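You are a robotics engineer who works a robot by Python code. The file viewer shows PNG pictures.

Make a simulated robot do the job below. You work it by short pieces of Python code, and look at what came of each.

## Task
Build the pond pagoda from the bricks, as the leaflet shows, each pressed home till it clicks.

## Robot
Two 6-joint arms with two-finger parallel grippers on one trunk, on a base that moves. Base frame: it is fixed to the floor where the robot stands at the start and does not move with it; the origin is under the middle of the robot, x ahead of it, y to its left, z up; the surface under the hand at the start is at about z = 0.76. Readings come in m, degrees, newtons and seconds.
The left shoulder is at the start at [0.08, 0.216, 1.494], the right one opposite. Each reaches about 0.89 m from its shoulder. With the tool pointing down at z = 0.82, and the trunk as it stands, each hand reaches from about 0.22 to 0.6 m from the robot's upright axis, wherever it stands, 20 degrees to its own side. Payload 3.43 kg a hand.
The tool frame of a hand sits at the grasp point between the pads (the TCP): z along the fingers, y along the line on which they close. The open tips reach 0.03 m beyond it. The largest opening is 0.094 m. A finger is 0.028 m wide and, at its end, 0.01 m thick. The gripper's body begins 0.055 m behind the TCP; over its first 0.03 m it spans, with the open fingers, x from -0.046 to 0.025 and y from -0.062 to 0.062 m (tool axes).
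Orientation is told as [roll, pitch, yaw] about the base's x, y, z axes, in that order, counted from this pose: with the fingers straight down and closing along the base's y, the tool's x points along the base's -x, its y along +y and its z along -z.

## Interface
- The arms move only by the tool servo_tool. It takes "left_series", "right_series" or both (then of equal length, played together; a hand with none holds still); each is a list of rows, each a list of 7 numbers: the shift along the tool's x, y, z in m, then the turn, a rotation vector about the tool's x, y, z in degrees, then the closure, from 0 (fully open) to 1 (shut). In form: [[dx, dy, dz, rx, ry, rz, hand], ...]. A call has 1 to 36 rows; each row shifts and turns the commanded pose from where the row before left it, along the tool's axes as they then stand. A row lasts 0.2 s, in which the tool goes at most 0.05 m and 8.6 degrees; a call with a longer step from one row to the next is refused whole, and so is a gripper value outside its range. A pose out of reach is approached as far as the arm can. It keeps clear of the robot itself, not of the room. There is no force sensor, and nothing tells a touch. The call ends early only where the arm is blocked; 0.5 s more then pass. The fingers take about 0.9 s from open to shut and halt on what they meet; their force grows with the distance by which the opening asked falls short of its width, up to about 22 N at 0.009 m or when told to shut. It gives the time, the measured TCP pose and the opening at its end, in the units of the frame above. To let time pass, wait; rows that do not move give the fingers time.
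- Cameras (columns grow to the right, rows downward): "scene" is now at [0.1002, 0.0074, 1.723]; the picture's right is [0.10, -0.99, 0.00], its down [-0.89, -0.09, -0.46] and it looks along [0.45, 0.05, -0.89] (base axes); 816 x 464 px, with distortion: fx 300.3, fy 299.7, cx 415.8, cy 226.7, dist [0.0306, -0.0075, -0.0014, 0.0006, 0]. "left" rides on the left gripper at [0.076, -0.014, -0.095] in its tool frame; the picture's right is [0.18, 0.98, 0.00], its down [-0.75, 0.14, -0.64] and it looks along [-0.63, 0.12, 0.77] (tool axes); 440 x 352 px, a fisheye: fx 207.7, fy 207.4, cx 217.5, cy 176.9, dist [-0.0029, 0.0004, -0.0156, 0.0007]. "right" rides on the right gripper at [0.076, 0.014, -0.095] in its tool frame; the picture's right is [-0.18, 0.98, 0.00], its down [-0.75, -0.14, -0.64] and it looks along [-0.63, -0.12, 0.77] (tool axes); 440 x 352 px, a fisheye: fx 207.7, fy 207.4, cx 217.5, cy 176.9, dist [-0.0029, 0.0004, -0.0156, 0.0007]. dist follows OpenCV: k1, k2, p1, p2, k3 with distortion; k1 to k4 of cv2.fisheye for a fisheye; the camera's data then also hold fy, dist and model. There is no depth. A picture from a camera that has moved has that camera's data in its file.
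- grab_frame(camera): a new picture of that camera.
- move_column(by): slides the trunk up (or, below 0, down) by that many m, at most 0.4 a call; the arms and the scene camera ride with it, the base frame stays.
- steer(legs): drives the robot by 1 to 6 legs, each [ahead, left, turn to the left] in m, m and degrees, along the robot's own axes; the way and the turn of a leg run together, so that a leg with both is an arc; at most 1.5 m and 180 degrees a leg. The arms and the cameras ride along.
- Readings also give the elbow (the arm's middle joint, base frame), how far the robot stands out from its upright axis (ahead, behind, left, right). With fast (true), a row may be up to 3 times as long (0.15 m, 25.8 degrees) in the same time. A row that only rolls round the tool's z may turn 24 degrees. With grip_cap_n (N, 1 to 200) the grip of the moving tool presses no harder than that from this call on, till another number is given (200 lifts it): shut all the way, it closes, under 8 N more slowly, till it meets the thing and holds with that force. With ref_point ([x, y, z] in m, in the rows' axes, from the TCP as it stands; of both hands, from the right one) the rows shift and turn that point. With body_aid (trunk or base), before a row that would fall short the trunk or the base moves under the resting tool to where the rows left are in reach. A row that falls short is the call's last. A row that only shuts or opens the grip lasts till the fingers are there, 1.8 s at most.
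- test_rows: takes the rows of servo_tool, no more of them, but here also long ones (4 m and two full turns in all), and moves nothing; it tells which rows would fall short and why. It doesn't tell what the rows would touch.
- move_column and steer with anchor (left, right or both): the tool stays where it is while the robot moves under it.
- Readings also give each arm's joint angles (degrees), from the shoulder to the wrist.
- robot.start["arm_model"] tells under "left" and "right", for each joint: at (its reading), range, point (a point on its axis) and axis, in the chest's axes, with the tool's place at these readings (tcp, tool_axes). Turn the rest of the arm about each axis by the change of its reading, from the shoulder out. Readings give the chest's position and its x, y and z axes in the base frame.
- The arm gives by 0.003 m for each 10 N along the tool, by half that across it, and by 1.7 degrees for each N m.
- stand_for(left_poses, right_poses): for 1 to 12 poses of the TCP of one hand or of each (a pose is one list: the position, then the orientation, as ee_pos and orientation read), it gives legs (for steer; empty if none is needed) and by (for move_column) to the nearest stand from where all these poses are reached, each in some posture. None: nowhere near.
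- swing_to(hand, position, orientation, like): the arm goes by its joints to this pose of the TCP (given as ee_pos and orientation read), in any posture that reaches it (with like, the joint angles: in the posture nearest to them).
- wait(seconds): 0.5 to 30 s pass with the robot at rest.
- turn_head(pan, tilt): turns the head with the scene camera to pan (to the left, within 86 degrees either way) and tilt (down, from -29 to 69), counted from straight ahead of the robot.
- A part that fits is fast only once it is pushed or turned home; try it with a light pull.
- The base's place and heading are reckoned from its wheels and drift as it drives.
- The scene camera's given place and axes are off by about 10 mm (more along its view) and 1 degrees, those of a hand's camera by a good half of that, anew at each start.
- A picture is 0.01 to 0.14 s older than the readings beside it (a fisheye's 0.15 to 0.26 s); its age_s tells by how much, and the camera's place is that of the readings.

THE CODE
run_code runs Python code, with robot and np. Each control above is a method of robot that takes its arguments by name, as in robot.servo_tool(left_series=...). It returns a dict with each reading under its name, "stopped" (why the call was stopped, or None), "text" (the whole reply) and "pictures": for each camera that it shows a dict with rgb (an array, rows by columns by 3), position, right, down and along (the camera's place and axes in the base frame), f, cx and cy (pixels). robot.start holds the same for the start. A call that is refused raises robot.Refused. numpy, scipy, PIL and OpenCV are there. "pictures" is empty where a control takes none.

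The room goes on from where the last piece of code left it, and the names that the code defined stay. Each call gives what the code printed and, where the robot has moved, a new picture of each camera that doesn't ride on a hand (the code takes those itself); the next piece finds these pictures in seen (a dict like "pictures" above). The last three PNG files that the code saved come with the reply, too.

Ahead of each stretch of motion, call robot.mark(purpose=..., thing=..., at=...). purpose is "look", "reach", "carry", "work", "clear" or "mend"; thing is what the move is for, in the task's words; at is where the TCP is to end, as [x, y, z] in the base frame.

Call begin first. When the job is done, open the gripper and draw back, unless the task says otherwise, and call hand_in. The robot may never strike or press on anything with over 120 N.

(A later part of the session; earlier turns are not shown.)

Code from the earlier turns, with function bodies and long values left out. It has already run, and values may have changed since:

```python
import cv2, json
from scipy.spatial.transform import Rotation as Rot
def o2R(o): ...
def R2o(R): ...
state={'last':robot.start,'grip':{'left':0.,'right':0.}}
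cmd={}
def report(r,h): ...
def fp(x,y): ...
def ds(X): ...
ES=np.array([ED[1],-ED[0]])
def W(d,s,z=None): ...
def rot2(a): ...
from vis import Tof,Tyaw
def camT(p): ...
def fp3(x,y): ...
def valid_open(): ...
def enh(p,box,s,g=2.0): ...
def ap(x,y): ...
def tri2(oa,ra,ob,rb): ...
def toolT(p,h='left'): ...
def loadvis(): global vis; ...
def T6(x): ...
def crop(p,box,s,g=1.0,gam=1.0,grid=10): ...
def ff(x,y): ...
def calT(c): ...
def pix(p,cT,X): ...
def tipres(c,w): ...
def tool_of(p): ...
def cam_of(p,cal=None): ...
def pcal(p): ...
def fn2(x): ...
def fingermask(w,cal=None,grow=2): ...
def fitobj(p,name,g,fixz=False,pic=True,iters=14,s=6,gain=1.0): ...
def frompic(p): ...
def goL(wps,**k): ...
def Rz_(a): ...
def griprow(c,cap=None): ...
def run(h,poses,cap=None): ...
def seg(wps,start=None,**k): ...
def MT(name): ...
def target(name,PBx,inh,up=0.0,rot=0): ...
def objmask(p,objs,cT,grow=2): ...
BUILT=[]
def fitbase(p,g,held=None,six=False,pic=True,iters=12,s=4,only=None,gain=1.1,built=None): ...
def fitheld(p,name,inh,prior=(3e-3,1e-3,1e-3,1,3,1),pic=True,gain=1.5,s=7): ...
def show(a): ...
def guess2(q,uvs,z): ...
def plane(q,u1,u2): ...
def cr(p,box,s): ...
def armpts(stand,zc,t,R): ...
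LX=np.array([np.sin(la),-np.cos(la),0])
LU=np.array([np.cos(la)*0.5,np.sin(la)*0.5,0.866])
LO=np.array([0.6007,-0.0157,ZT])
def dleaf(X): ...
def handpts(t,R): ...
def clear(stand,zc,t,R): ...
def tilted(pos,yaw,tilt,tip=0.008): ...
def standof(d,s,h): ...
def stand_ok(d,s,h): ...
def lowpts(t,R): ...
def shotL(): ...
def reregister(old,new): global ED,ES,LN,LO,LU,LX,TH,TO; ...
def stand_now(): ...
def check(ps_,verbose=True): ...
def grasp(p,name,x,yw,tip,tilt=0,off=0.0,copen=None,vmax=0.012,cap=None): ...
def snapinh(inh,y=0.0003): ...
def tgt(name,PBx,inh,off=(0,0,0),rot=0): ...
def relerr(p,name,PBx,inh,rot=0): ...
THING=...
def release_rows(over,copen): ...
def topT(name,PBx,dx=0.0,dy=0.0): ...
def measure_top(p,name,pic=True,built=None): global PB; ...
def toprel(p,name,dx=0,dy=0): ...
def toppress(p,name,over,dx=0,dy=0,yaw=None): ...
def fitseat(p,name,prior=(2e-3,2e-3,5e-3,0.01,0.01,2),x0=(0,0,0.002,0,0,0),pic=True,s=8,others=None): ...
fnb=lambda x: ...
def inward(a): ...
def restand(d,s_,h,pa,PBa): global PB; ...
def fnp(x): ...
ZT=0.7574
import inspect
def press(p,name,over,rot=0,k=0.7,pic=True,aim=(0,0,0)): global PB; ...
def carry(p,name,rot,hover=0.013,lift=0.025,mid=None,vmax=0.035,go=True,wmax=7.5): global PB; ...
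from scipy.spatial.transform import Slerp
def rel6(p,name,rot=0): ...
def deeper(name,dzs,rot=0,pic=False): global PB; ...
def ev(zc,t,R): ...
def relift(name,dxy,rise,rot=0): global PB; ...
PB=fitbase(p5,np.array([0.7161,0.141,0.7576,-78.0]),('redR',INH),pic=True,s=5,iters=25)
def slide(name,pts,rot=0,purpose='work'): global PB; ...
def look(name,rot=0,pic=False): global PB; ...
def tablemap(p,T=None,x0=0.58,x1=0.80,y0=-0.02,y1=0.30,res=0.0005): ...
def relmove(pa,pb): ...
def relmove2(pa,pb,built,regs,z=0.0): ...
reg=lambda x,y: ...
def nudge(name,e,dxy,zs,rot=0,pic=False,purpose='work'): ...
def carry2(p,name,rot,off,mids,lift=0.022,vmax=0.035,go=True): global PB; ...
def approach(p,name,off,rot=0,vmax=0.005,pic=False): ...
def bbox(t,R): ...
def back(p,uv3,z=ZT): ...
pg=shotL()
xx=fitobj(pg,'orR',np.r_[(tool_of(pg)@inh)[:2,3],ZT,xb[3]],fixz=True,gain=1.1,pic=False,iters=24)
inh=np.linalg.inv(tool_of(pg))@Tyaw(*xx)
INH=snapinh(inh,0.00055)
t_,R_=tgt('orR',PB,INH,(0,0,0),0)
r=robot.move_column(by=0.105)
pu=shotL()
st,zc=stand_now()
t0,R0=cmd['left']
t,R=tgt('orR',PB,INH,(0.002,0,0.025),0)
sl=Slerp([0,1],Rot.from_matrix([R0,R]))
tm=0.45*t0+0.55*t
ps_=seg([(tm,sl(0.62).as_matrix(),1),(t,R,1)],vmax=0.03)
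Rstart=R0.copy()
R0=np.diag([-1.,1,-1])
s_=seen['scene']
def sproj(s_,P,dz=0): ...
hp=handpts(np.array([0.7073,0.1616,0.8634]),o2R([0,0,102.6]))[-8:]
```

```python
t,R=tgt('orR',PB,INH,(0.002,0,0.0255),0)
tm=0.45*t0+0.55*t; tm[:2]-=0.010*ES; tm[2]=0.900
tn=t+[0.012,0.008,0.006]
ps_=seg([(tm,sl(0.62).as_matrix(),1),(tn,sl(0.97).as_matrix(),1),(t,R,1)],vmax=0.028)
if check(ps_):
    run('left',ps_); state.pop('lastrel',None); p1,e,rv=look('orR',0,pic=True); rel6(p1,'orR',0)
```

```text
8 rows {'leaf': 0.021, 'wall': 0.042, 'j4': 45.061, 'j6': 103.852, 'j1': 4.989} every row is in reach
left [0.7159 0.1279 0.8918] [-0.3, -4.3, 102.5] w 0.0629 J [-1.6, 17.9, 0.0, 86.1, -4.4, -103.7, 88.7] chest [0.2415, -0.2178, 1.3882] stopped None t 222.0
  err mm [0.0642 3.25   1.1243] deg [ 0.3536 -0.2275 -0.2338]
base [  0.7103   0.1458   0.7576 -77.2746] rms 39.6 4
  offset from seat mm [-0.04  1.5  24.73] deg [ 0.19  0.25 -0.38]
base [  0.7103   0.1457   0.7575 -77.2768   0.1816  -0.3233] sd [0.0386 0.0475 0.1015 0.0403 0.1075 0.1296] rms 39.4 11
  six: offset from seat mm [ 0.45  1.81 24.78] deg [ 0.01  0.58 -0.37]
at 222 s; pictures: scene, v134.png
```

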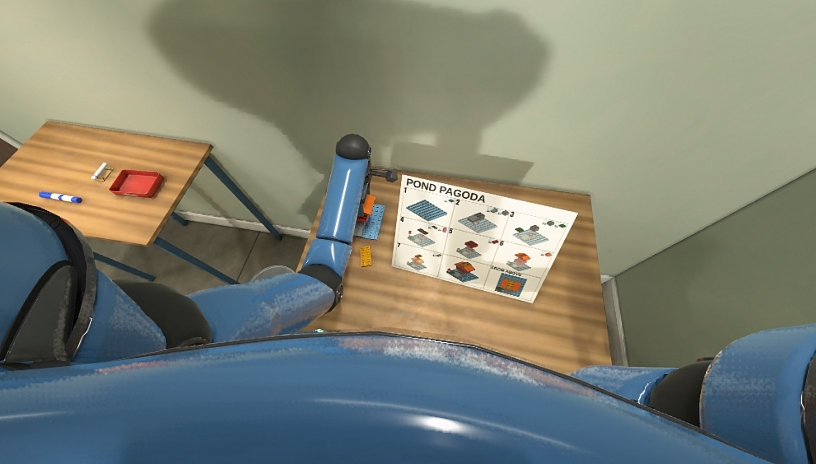

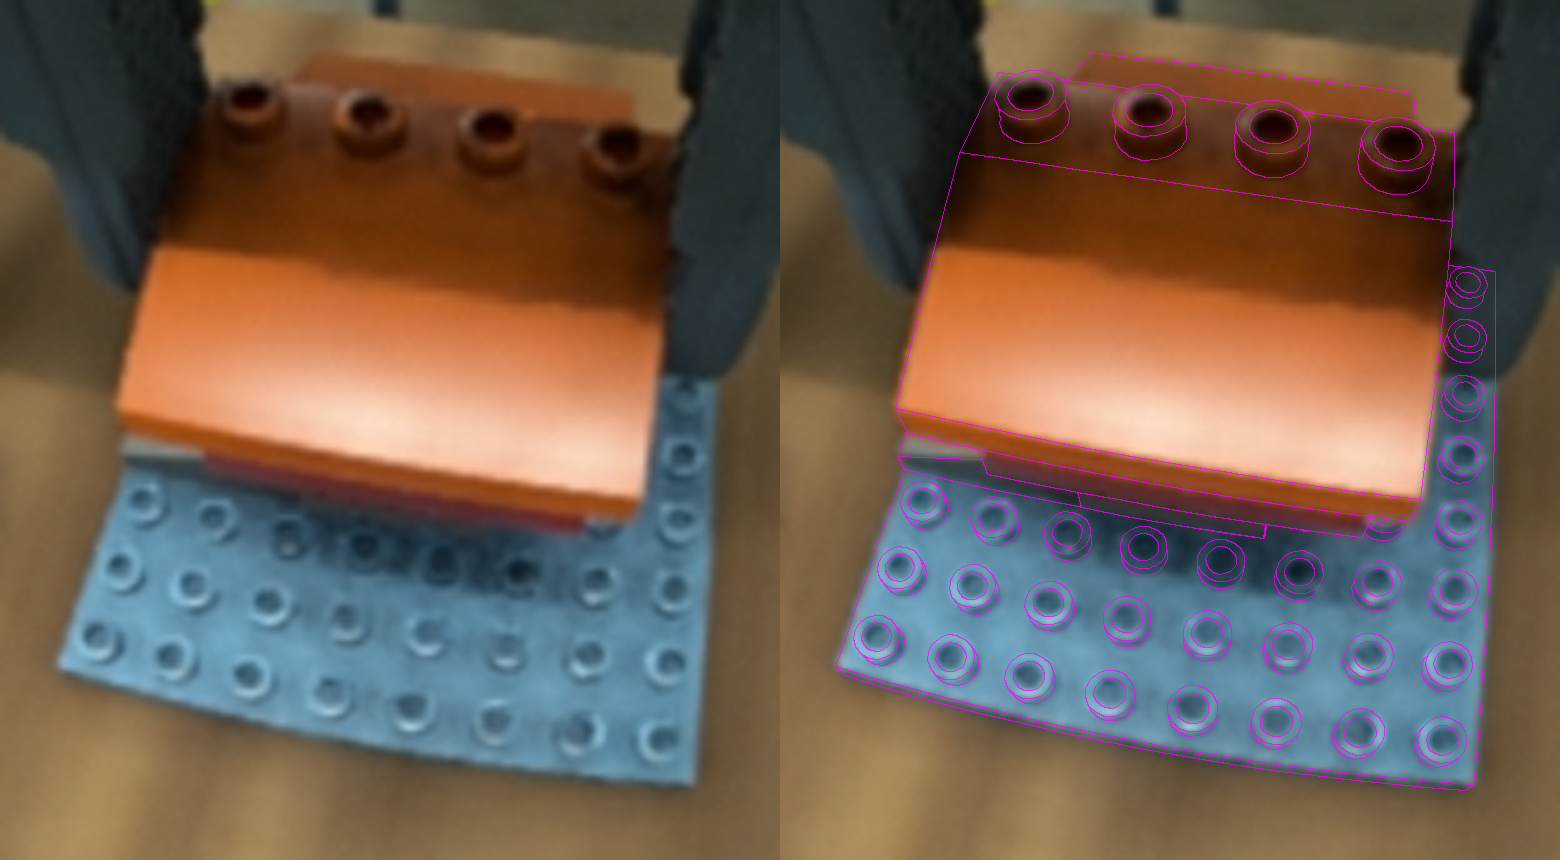

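```python
frompic(p1)
pts=[(0.0020,0,0.0225),(0.0020,0,0.016),(0.0018,0,0.009),(0.0008,0,0.0065),(-0.0002,-0.0001,0.0056)]
ps_=[(*tgt('orR',PB,INH,o,0),1) for o in pts]
if check(ps_):
    run('left',ps_); state.pop('lastrel',None); p2,e,rv=look('orR',0,pic=True); e6,_=rel6(p2,'orR',0)
```

```text
5 rows {'leaf': 0.021, 'wall': 0.178, 'j4': 83.024, 'j6': 103.548, 'j1': 1.834} every row is in reach
left [0.7135 0.1255 0.8719] [-0.1, -4.3, 102.8] w 0.0629 J [-1.7, 17.1, 0.0, 83.7, -4.3, -100.7, 89.5] chest [0.2417, -0.2179, 1.3882] stopped None t 223.9
  err mm [-1.49   -1.4753 -0.0477] deg [ 0.3102 -0.032   0.0674]
base [  0.7101   0.145    0.758  -77.3593] rms 43.9 9
  offset from seat mm [ 1.39 -1.1   5.27] deg [0.1  0.38 0.16]
base [  0.71     0.145    0.7584 -77.3263  -0.0615   0.55  ] sd [0.0309 0.0398 0.0869 0.0319 0.0599 0.1069] rms 44.0 7
  six: offset from seat mm [ 0.74 -1.14  5.1 ] deg [ 0.16 -0.17  0.13]
at 224 s; pictures: scene, v135.png
```

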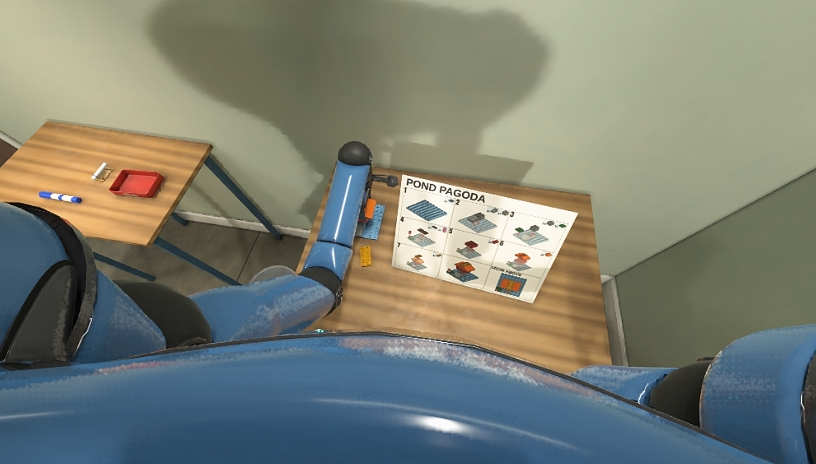

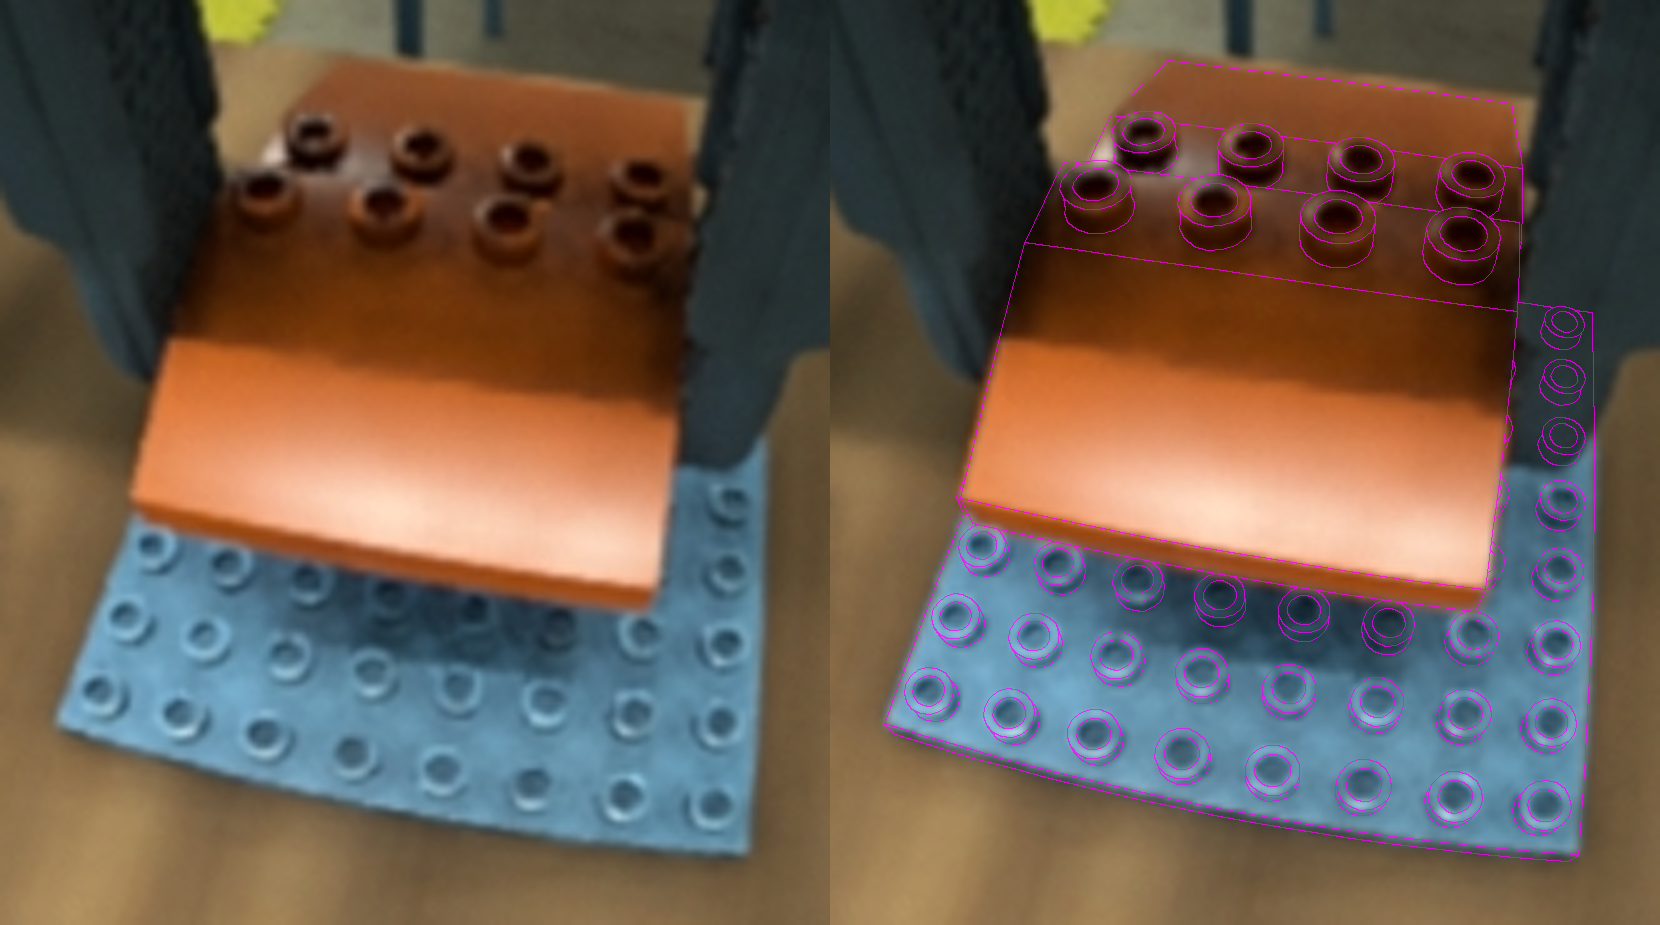

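```python
p3,e,rv=slide('orR',[(-0.7,1.0,0.1),(-1.5,1.05,0.0)],0,purpose='carry'); e6,_=rel6(p3,'orR',0)
```

```text
left [0.7156 0.1276 0.8713] [-0.1, -4.3, 102.8] w 0.0629 J [-1.5, 17.4, 0.0, 83.3, -4.3, -100.6, 89.3] chest [0.2417, -0.2179, 1.3882] stopped None t 225.0
  err mm [-0.0863 -1.0688 -0.6477] deg [ 0.3102 -0.032   0.0674]
base [  0.7107   0.1458   0.7569 -77.3134] rms 44.5 22
  offset from seat mm [-0.52  0.63  5.51] deg [0.09 0.31 0.14]
base [  0.7106   0.1459   0.7572 -77.2835  -0.0618   0.4043] sd [0.0331 0.0412 0.0922 0.0335 0.0632 0.1101] rms 44.4 11
  six: offset from seat mm [-0.96  0.56  5.43] deg [ 0.15 -0.1   0.11]
at 226 s; pictures: scene
```

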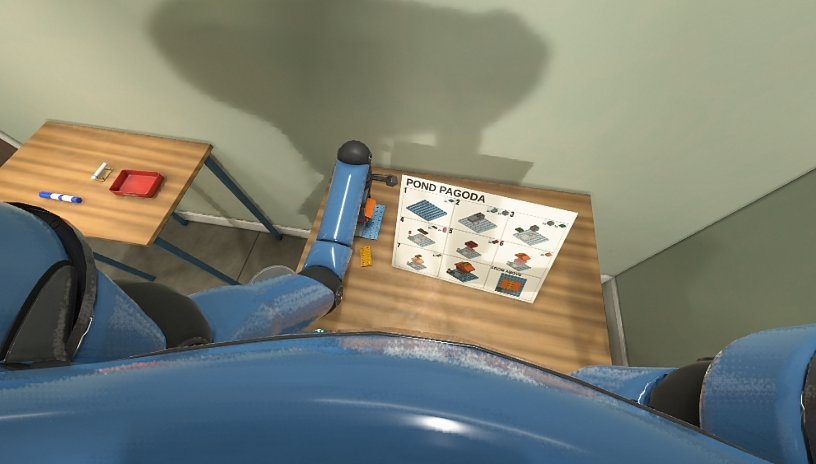

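```python
p4,e4,rv=slide('orR',[(0,-0.6,-0.3),(-0.15,-0.6,-1.6),(-0.3,-0.6,-3.2),(-0.3,-0.6,-5.0)],0); e6,_=rel6(p4,'orR',0)
```

```text
left [0.7144 0.1271 0.8683] [-0.2, -4.3, 102.9] w 0.0629 J [-1.6, 17.4, 0.0, 82.9, -4.3, -100.1, 89.3] chest [0.2429, -0.2184, 1.3892] stopped None t 226.6
  err mm [-0.635  -1.7297  1.3523] deg [ 0.3323 -0.129   0.1601]
base [  0.7105   0.1451   0.7566 -76.9984] rms 46.6 13
  offset from seat mm [-0.65 -0.1   3.  ] deg [ 0.18  0.28 -0.18]
base [  0.7105   0.1453   0.7572 -76.9835  -0.0922   0.914 ] sd [0.0315 0.0384 0.0894 0.03   0.0588 0.1049] rms 46.9 11
  six: offset from seat mm [-1.65 -0.18  2.78] deg [ 0.27 -0.64 -0.19]
at 227 s; pictures: scene
```

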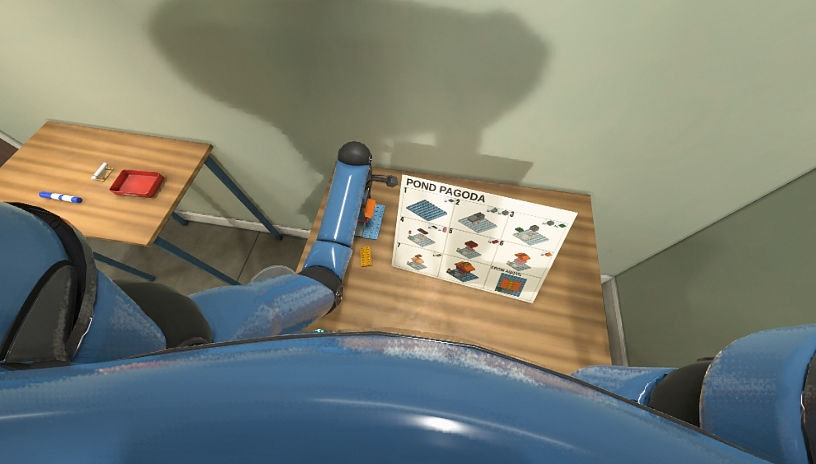

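```python
p5,e5,rv=slide('orR',[(-0.05,0,-2.5),(-0.15,0,-5),(-0.2,0,-7.2),(-0.25,0,-9.0)],0)
h2=fitheld(p5,'orR',INH,prior=(3e-3,1e-3,3e-3,1,2,1),pic=False); h2=fitheld(p4,'orR',INH,prior=(3e-3,1e-3,3e-3,1,2,1),pic=False)
show(np.hstack([crop(p,(150,130,290,270),6,1.7,0.85) for p in (p4,p5)]))
```

```text
left [0.7146 0.1264 0.8675] [-0.4, -4.4, 103.0] w 0.0629 J [-1.6, 17.4, 0.0, 82.3, -4.4, -99.5, 89.4] chest [0.2404, -0.2207, 1.3895] stopped None t 228.2
  err mm [-0.3788 -2.6733  9.5523] deg [ 0.4743 -0.3009  0.2453]
base [  0.7106   0.1448   0.7576 -77.026 ] rms 45.7 4
  offset from seat mm [-0.48 -0.03  1.73] deg [ 0.39  0.25 -0.16]
held orR d [0.1122 0.0053 0.2363 0.2348 1.5158 0.0576] sd [0.0591 0.0461 0.0967 0.2232 0.1477 0.1078] pos [ 7.2122  0.5553 38.1363] rms 34.6 11
held orR d [ 0.2685  0.0789  0.5389 -0.0124  2.4978 -0.1174] sd [0.055  0.043  0.0799 0.21   0.1363 0.0978] pos [ 7.3685  0.6289 38.4389] rms 32.4 11
at 229 s; pictures: scene, v136.png
```

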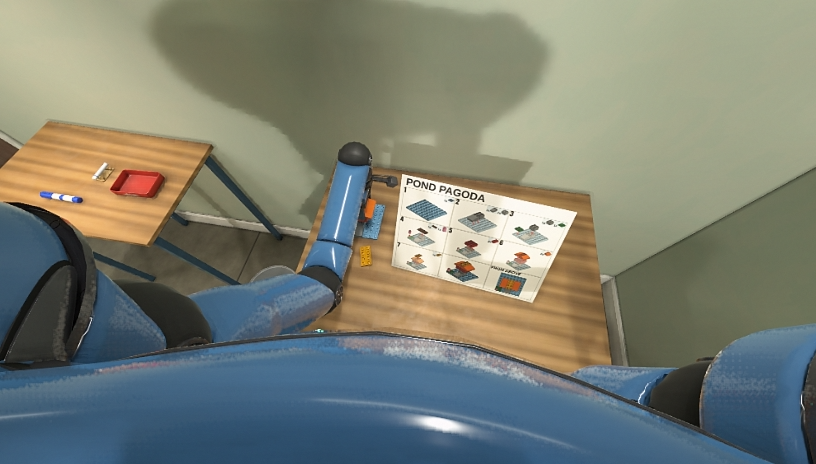

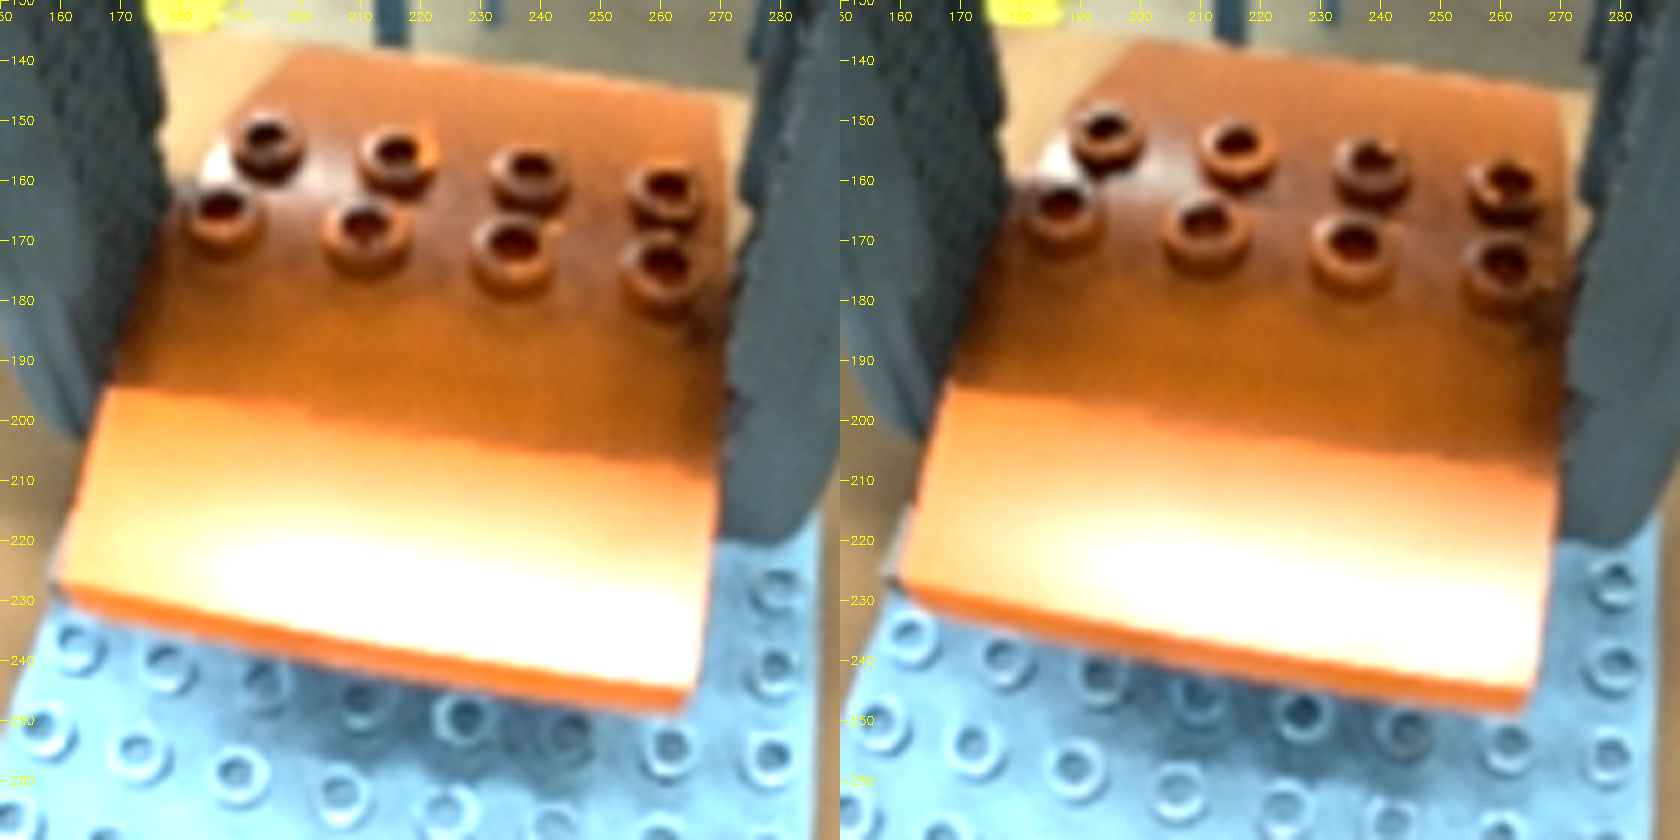

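```python
p6,e6,rv=slide('orR',[(0.6,0,-1.2),(0.9,0,-3.0)],0)
h2=fitheld(p6,'orR',INH,prior=(3e-3,1e-3,3e-3,1,2,1),pic=False)
show(np.hstack([crop(p,(150,130,290,270),6,1.7,0.85) for p in (p5,p6)]))
```

```text
left [0.715  0.1253 0.8644] [-0.3, -4.2, 102.9] w 0.063 J [-1.6, 17.4, 0.0, 81.9, -4.2, -99.0, 89.5] chest [0.2403, -0.2207, 1.3894] stopped None t 229.4
  err mm [-0.1808 -2.8962  9.4523] deg [ 0.2569 -0.2484  0.1532]
base [  0.7106   0.1444   0.7571 -76.8951] rms 48.2 5
  offset from seat mm [ 0.43 -0.09 -1.07] deg [ 0.3   0.22 -0.12]
held orR d [-0.064  -0.038  -0.3388  0.3549  0.6062  0.2994] sd [0.0596 0.0467 0.0873 0.2381 0.1725 0.0989] pos [ 7.036   0.512  37.5612] rms 35.2 5
at 230 s; pictures: scene, v137.png
```

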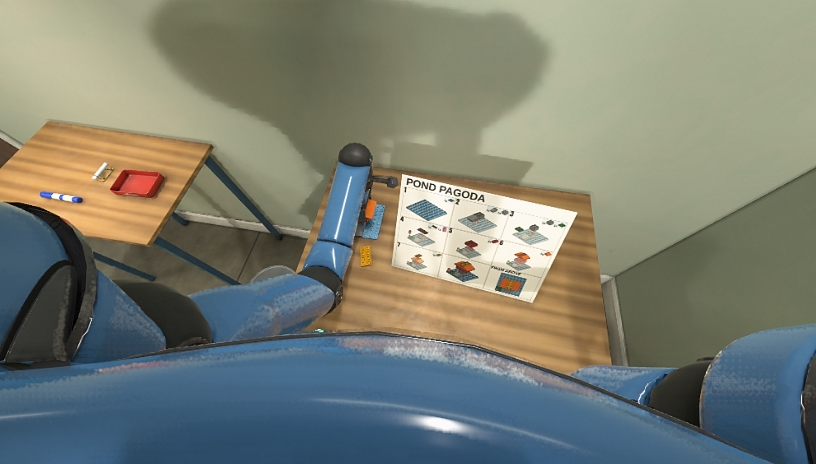

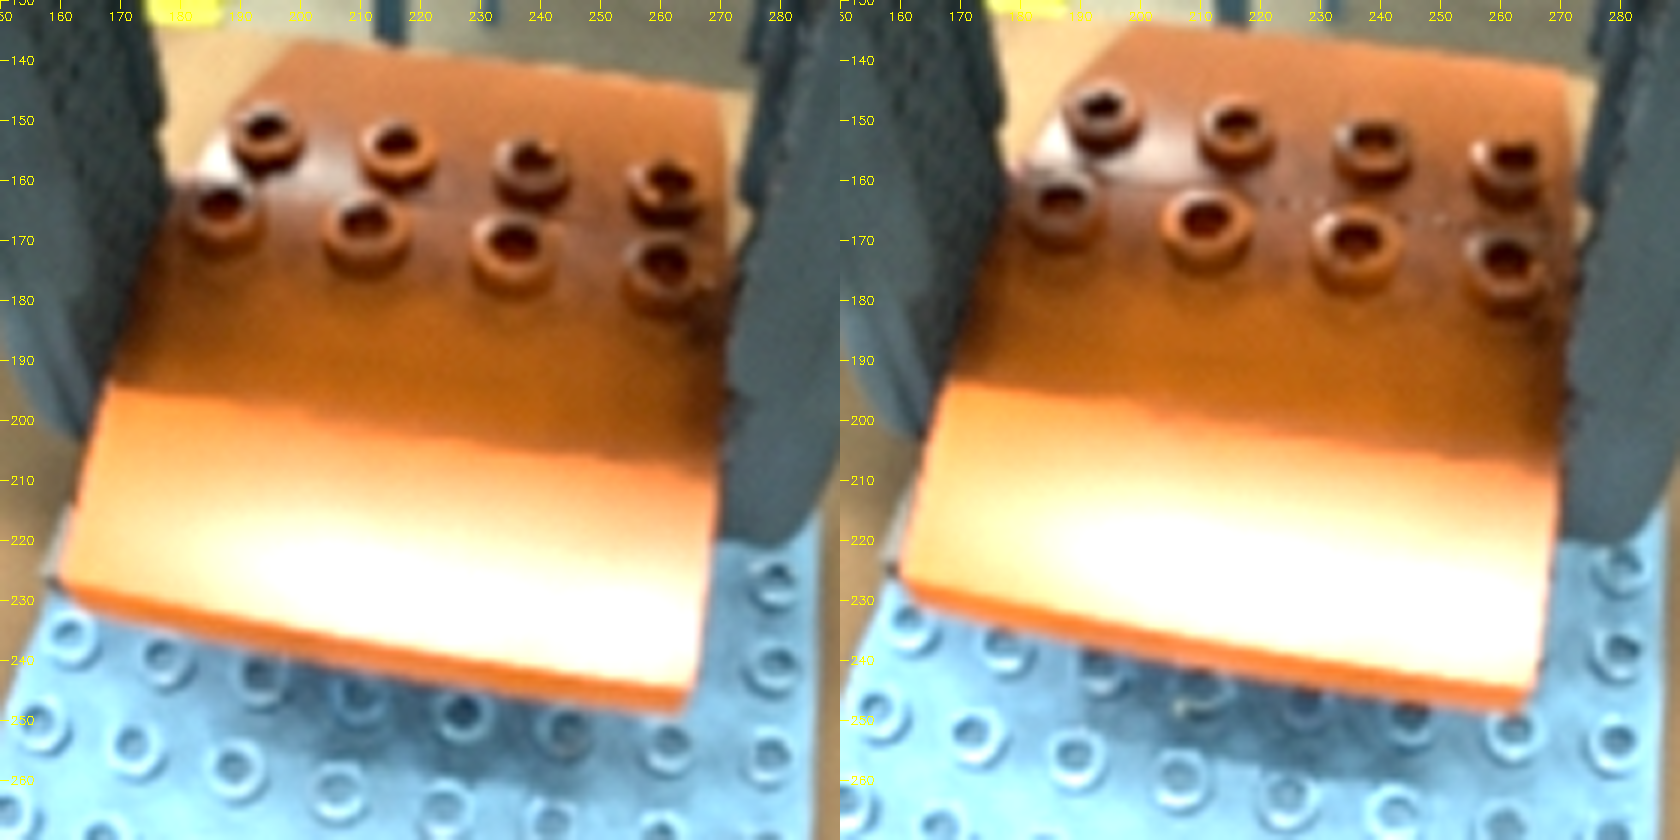

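```python
BUILT.append('orR')
st,zc=stand_now()
t0,R=cmd['left']; t1=t0+[0,0,0.0106]; c0=0.2; c=0.47
py=np.array([0.5993,0.0745,0.7574,-59.8])
g,Rg=tilted(py,py[3]+90,0,0.0038); hov=g+[0,0,0.026]
up=t1+[0,0.002,0.028]
ps0=[(t0+[0,0,0.0058],R,1),(t1,R,1),(t1,R,c0),(t1+[0,0,0.010],R,c0),(t1+[0,0.001,0.022],R,c0),(up,R,c0)]
ps1=seg([(W(0.345,0.172,0.895),o2R([0,-2,82]),0.3),(W(0.29,0.18,0.882),o2R([0,0,55]),c),(hov+[0.002,0.002,0.018],o2R([0,0,34]),c),(hov,Rg,c)],start=ps0[-1],vmax=0.035)
for t,Rr,_ in ps0+ps1: print(t,ds(t)[0],R2o(Rr).round(0),ev(zc,t,Rr))
print(check(ps0+ps1)); print('grasp',ev(zc,g,Rg))
```

```text
[0.7152 0.1282 0.8607] [0.3876 0.1763] [ -0.  -4. 103.] leaf 0.027 wall 0.177 j1 -1 j2 18 j4 81 j6 98 in 0.003
[0.7152 0.1282 0.8655] [0.3876 0.1763] [ -0.  -4. 103.] leaf 0.026 wall 0.177 j1 -1 j2 18 j4 81 j6 99 in 0.003
[0.7152 0.1282 0.8655] [0.3876 0.1763] [ -0.  -4. 103.] leaf 0.026 wall 0.177 j1 -1 j2 18 j4 81 j6 99 in 0.003
[0.7152 0.1282 0.8755] [0.3876 0.1763] [ -0.  -4. 103.] leaf 0.024 wall 0.177 j1 -1 j2 18 j4 83 j6 101 in 0.003
[0.7152 0.1292 0.8875] [0.3878 0.1753] [ -0.  -4. 103.] leaf 0.025 wall 0.177 j1 -1 j2 18 j4 85 j6 103 in 0.003
[0.7152 0.1302 0.8935] [0.388  0.1743] [ -0.  -4. 103.] leaf 0.026 wall 0.177 j1 -1 j2 18 j4 86 j6 104 in 0.002
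[0.707  0.1287 0.8938] [0.3797 0.1739] [ 0. -4. 99.] leaf 0.029 wall 0.184 j1 -1 j2 17 j4 88 j6 104 in 0.002
[0.6922 0.126  0.8943] [0.3647 0.1731] [ 0. -3. 91.] leaf 0.026 wall 0.197 j1 -0 j2 14 j4 92 j6 105 in 0.000
[0.6774 0.1233 0.8948] [0.3497 0.1723] [ 0. -2. 84.] leaf 0.027 wall 0.211 j1 0 j2 12 j4 95 j6 106 in -0.001
[0.6632 0.1186 0.8926] [0.3348 0.1735] [ 0. -2. 77.] leaf 0.041 wall 0.225 j1 0 j2 10 j4 98 j6 107 in -0.001
[0.6493 0.1131 0.8891] [0.32   0.1756] [ 0. -1. 70.] leaf 0.061 wall 0.240 j1 0 j2 7 j4 100 j6 107 in -0.001
[0.6354 0.1076 0.8856] [0.3052 0.1778] [ 0. -1. 62.] leaf 0.074 wall 0.256 j1 0 j2 5 j4 102 j6 107 in -0.001
[0.6216 0.1021 0.8821] [0.2904 0.1799] [ 0. -0. 55.] leaf 0.075 wall 0.273 j1 0 j2 3 j4 104 j6 107 in -0.000
[0.6145 0.0934 0.8662] [0.2815 0.1868] [ 0.  0. 48.] leaf 0.064 wall 0.281 j1 -1 j2 1 j4 103 j6 104 in 0.000
[0.6076 0.0845 0.85  ] [0.2728 0.1937] [ 0.  0. 41.] leaf 0.054 wall 0.290 j1 -2 j2 -1 j4 102 j6 102 in 0.001
[0.601  0.0762 0.8323] [0.2644 0.2003] [ 0.  0. 33.] leaf 0.045 wall 0.299 j1 -3 j2 -2 j4 101 j6 99 in 0.001
[0.5993 0.0745 0.8172] [0.2624 0.2016] [ 0.  0. 30.] leaf 0.043 wall 0.301 j1 -3 j2 -2 j4 98 j6 96 in 0.001
17 rows {'leaf': 0.024, 'wall': 0.177, 'j4': 80.503, 'j6': 107.071, 'j1': 3.094} every row is in reach
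True
grasp leaf 0.044 wall 0.301 j1 -3 j2 -2 j4 94 j6 91 in 0.001
at 230 s; pictures: scene
```

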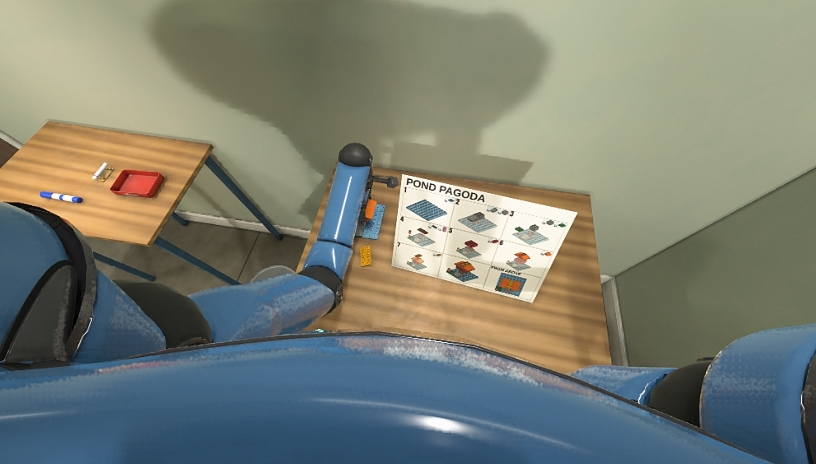

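```python
ps1=seg([(W(0.345,0.160,0.895),o2R([0,-2,82]),0.3),(W(0.29,0.175,0.882),o2R([0,0,55]),c),(hov+[0.002,0.002,0.018],o2R([0,0,34]),c),(hov,Rg,c)],start=ps0[-1],vmax=0.035)
if check(ps0+ps1):
    robot.mark(purpose='clear',thing=THING['orR'],at=[float(v) for v in up])
    run('left',ps0)
    robot.mark(purpose='reach',thing=THING['yel'],at=[float(v) for v in g])
    run('left',ps1); ph=shotL()
    xb=fitobj(ph,'yel',py,fixz=True,gain=1.0,iters=24)
    xf=fitobj(ph,'yel',xb,fixz=False,pic=False)
    show(crop(ph,(0,0,440,352),3,1.2,grid=0))
```

```text
17 rows {'leaf': 0.024, 'wall': 0.177, 'j4': 80.503, 'j6': 107.067, 'j1': 3.094} every row is in reach
left [0.7144 0.1284 0.894 ] [0.3, -4.1, 102.9] w 0.0751 J [-1.3, 17.9, 0.0, 86.5, -4.2, -104.6, 88.9] chest [0.2424, -0.2185, 1.388] stopped None t 232.0
  err mm [-0.7808 -1.7962  0.4523] deg [0.0267 0.313  0.1958]
left [0.5989 0.0729 0.8167] [0.1, 0.2, 30.5] w 0.0498 J [-3.6, -2.9, 0.0, 99.0, 0.0, -96.3, 19.8] chest [0.2424, -0.2186, 1.388] stopped None t 234.5
  err mm [-0.4 -1.6 -0.5] deg [-0.0148  0.2231  0.2998]
yel [  0.6002   0.0764   0.7574 -59.995 ] sd [0.0296 0.0343 0.01   0.0867] rms 40.7 6
yel [  0.5999   0.0761   0.7582 -60.0329] sd [0.0492 0.0562 0.1408 0.0828] rms 39.8 13
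at 235 s; pictures: scene, v138.png, v139.png
```

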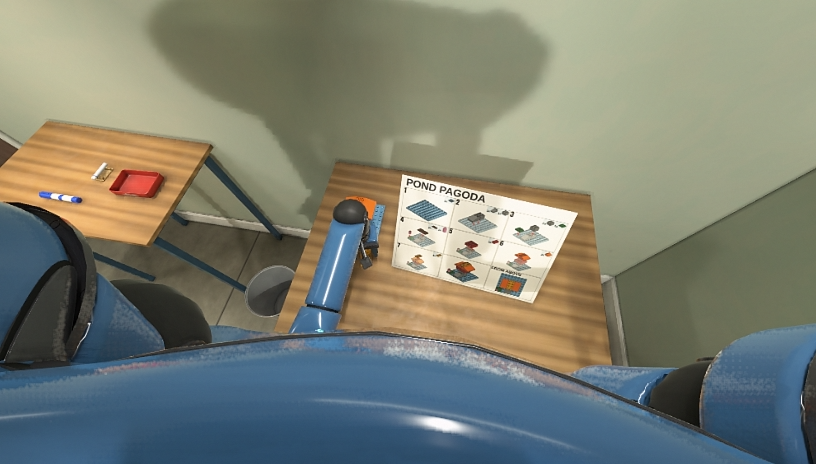

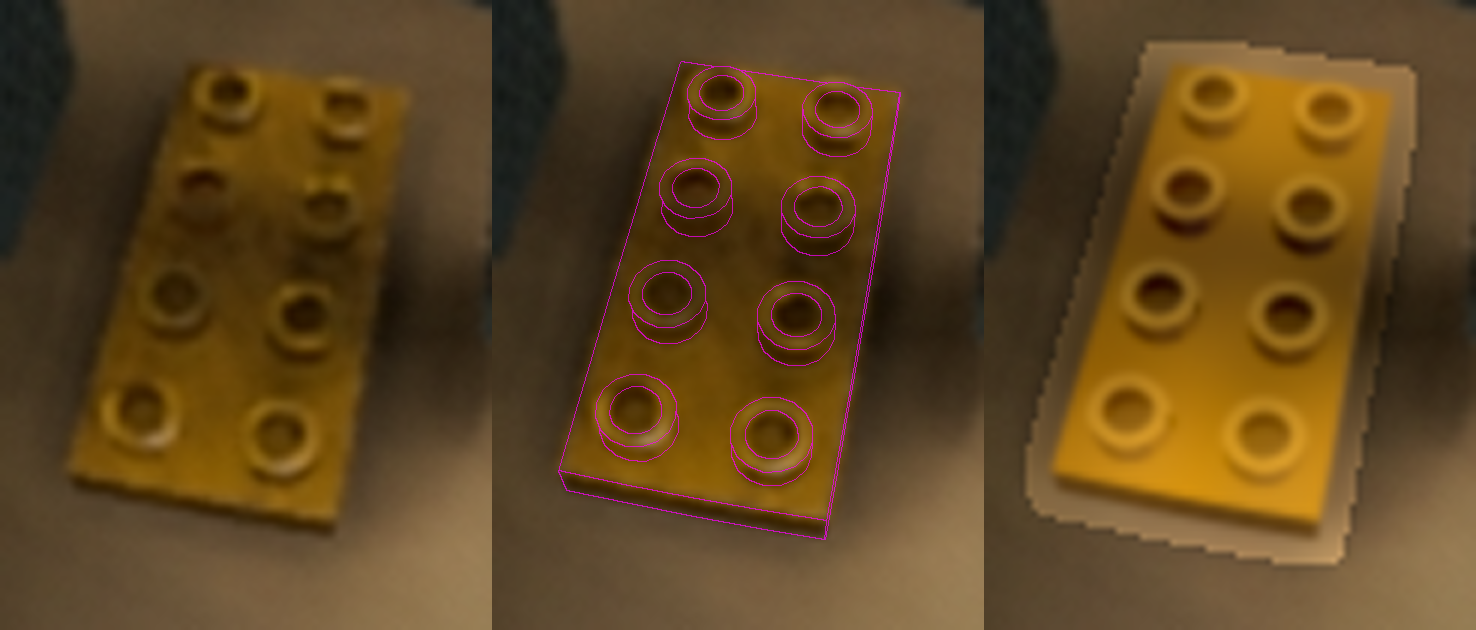

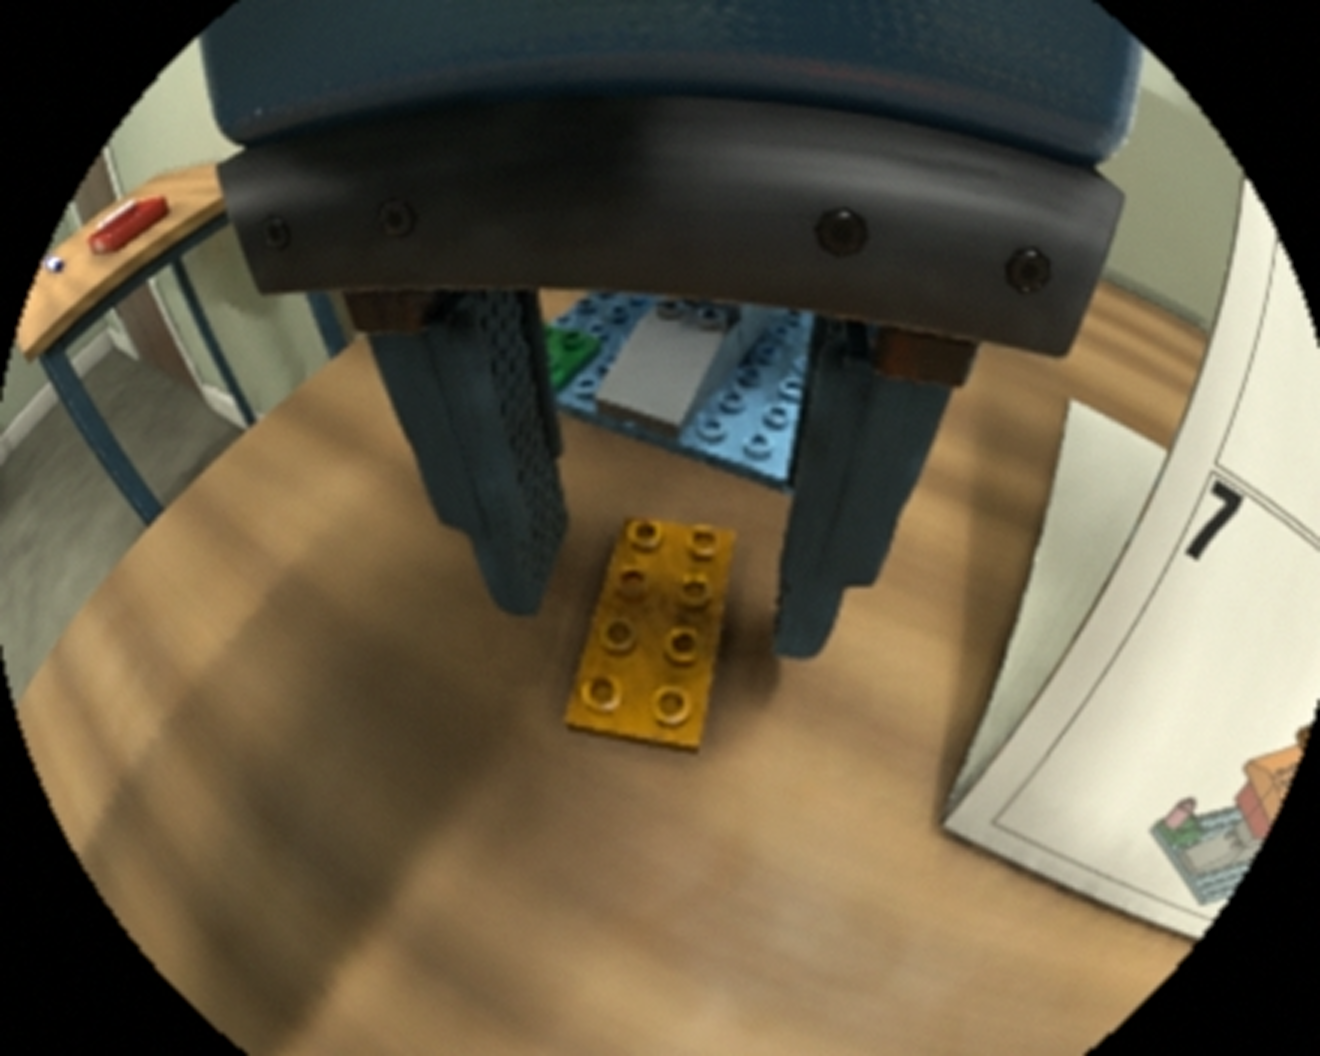

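```python
pg,inh=grasp(ph,'yel',xb,xb[3]+90,0.0043)
pg=shotL(); xx=fitobj(pg,'yel',np.r_[(tool_of(pg)@inh)[:2,3],ZT,xb[3]],fixz=True,gain=1.2,pic=False,iters=24); xf=fitobj(pg,'yel',xx,gain=1.2)
for x_ in (xx,xf): print((np.linalg.inv(tool_of(pg))@Tyaw(*x_))[:3,3]*1e3)
print(R2o(tool_of(pg)[:3,:3]))
```

```text
5 rows {'leaf': 0.042, 'wall': 0.3, 'j4': 94.015, 'j6': 95.553, 'j1': 3.593} every row is in reach
left [0.5998 0.0779 0.7926] [0.2, -0.2, 29.9] w 0.0309 J [-3.0, -2.5, 0.0, 94.2, -0.2, -91.5, 18.7] chest [0.2423, -0.2186, 1.388] stopped None t 236.7
  err mm [-0.3911  1.4952  0.9   ] deg [ 0.2731 -0.0734 -0.1046]
tool [0.6003 0.077  0.7918] aim [0.6002 0.0764 0.7917]
yel [  0.5997   0.0774   0.7574 -60.1291] sd [0.0342 0.0409 0.01   0.0931] rms 70.9 8
in hand mm [ 0.4909  0.6264 34.3626]
yel [  0.5997   0.0774   0.7574 -60.2336] sd [0.0365 0.0413 0.01   0.0992] rms 72.4 4
yel [  0.5996   0.0773   0.7578 -60.2822] sd [0.0658 0.0718 0.1669 0.1042] rms 72.1 5
[ 0.4987  0.5623 34.3634]
[ 0.6417  0.4966 34.0084]
[ 0.1134 -0.1818 29.9346]
at 237 s; pictures: scene, v140.png, v141.png
```

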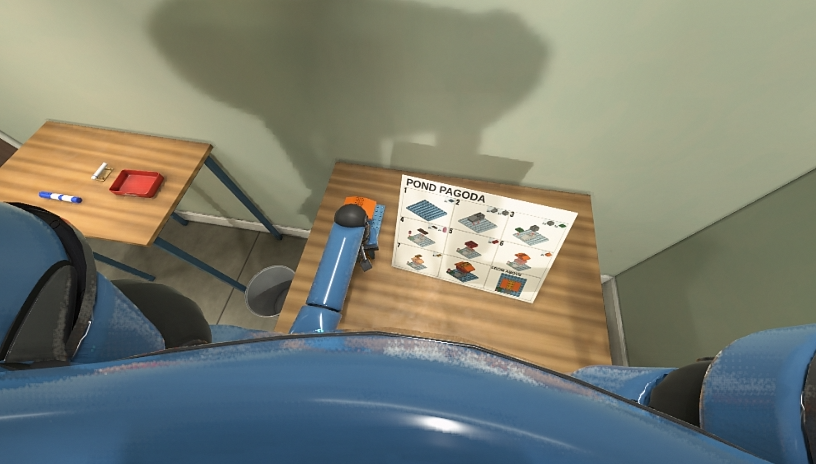

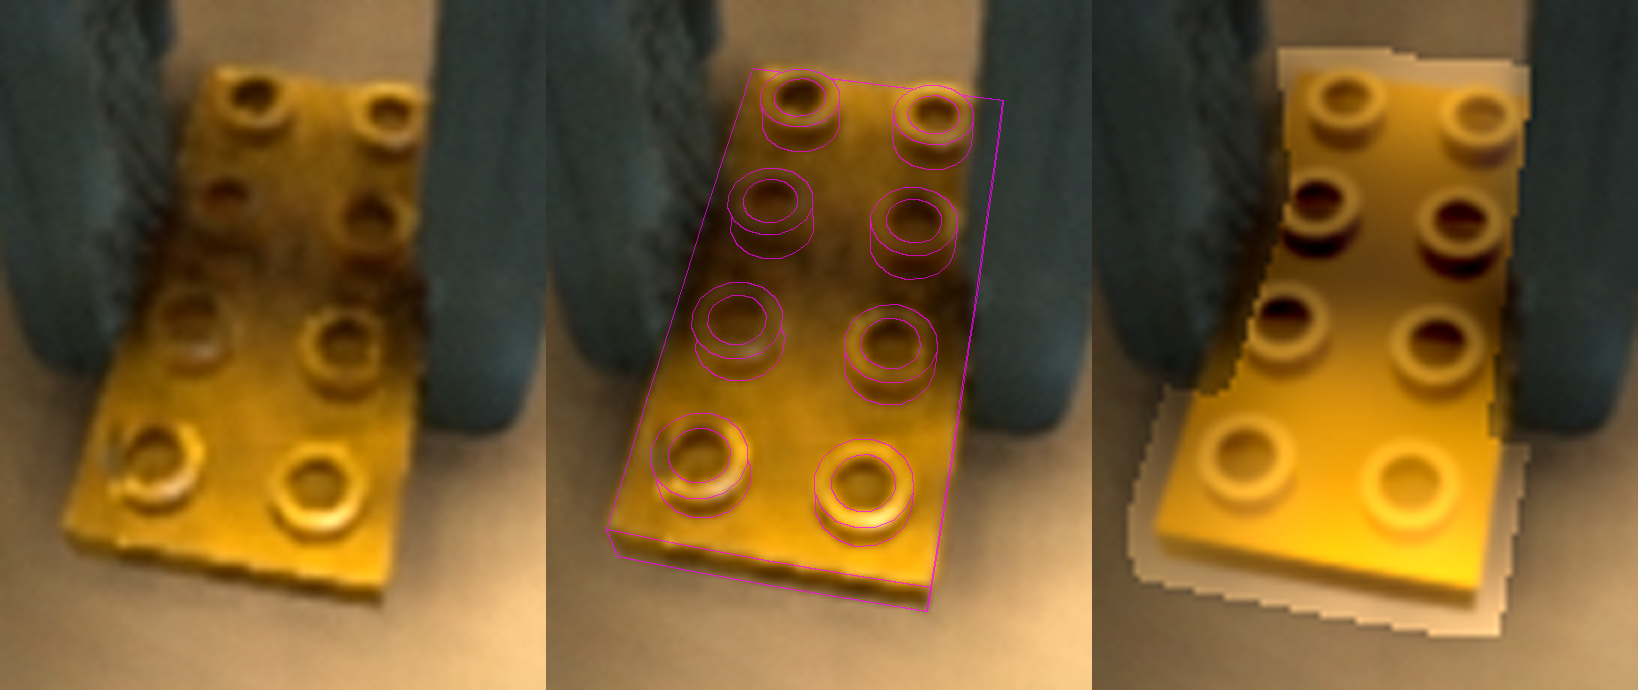

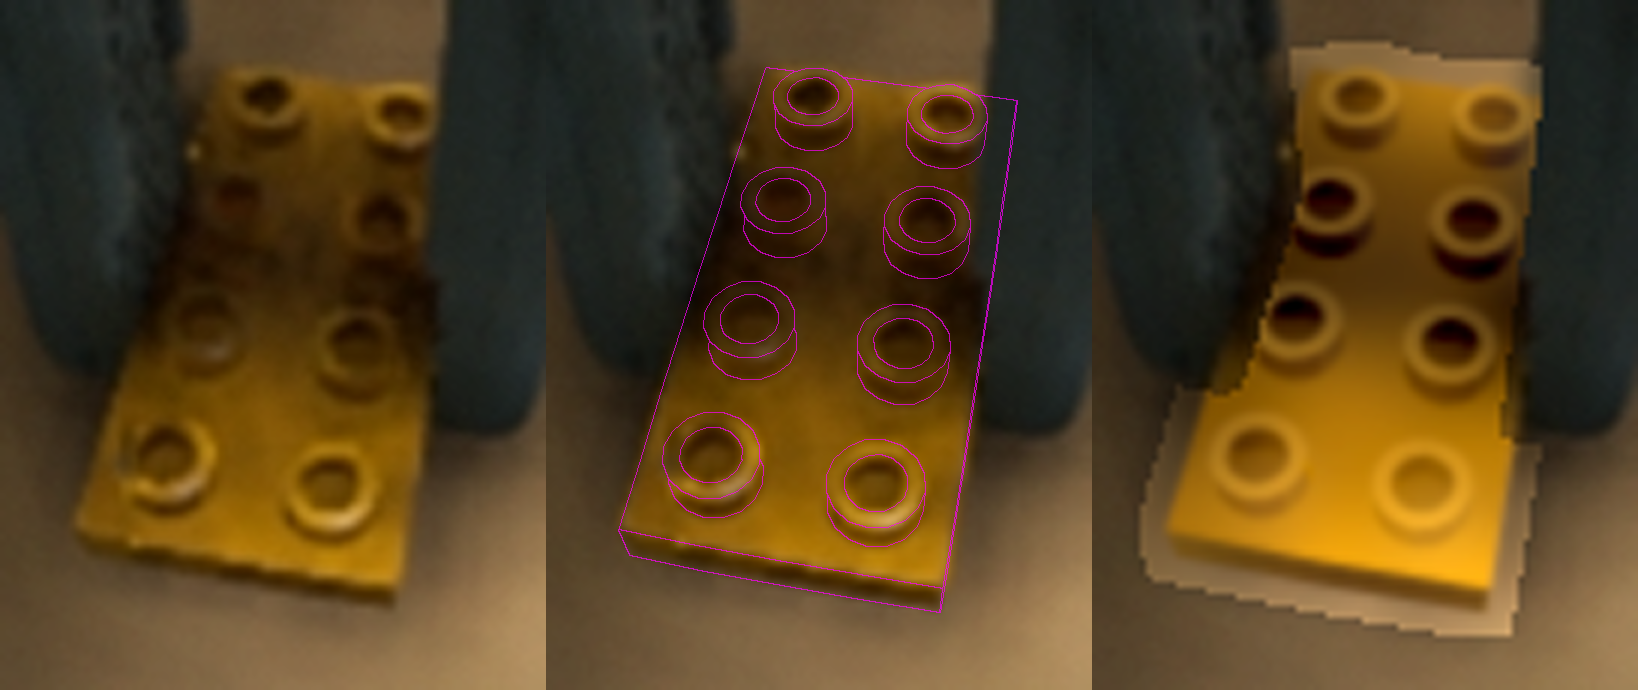

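```python
inh=np.linalg.inv(tool_of(pg))@Tyaw(*xx); inh[:3,3]=[0.00045,0.0004,0.03445]; INH=snapinh(inh,0.0004); ROT=0
mids=[(W(0.272,0.19,0.86),0.3),(W(0.305,0.175,0.893),0.7),(W(0.35,0.162,0.897),1.0)]
r_=carry2(pg,'yel',0,(0,0,0.012),mids,lift=0.02)
if r_:
    p1,e,rv=r_; rel6(p1,'yel',0); h2=fitheld(p1,'yel',INH,prior=(3e-3,1e-3,1e-5,0.01,2,0.01),gain=1.0,s=6)
```

```text
8 rows {'leaf': 0.046, 'wall': 0.182, 'j4': 86.454, 'j6': 108.628, 'j1': 3.054} every row is in reach
[0.711  0.1441 0.8931] [ 0.     -0.1816 13.1049]
left [0.7115 0.1445 0.8933] [-0.2, -0.1, 13.1] w 0.0309 J [2.7, 18.0, 0.0, 86.5, 0.3, -104.4, -3.8] chest [0.2424, -0.2187, 1.388] stopped None t 239.3
  err mm [0.504  0.3999 0.1913] deg [-0.2133  0.0341 -0.0054]
base [  0.7121   0.1436   0.7574 -77.2173] rms 76.1 12
  offset from seat mm [-0.87 -1.78 10.8 ] deg [-0.11 -0.24  0.32]
base [  0.7116   0.1438   0.7567 -76.968   -0.4971   0.5206] sd [0.0359 0.0286 0.0779 0.0291 0.0363 0.0365] rms 73.2 7
  six: offset from seat mm [-1.42 -2.26 11.53] deg [ 0.39 -0.76  0.07]
held yel d [-0.1495  0.1469  0.0004 -0.0001 -0.4176  0.0025] sd [0.0541 0.0335 0.01   0.01   0.1772 0.01  ] pos [ 0.3005  0.5469 34.4504] rms 61.7 2
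at 240 s; pictures: scene, v142.png, v143.png
```

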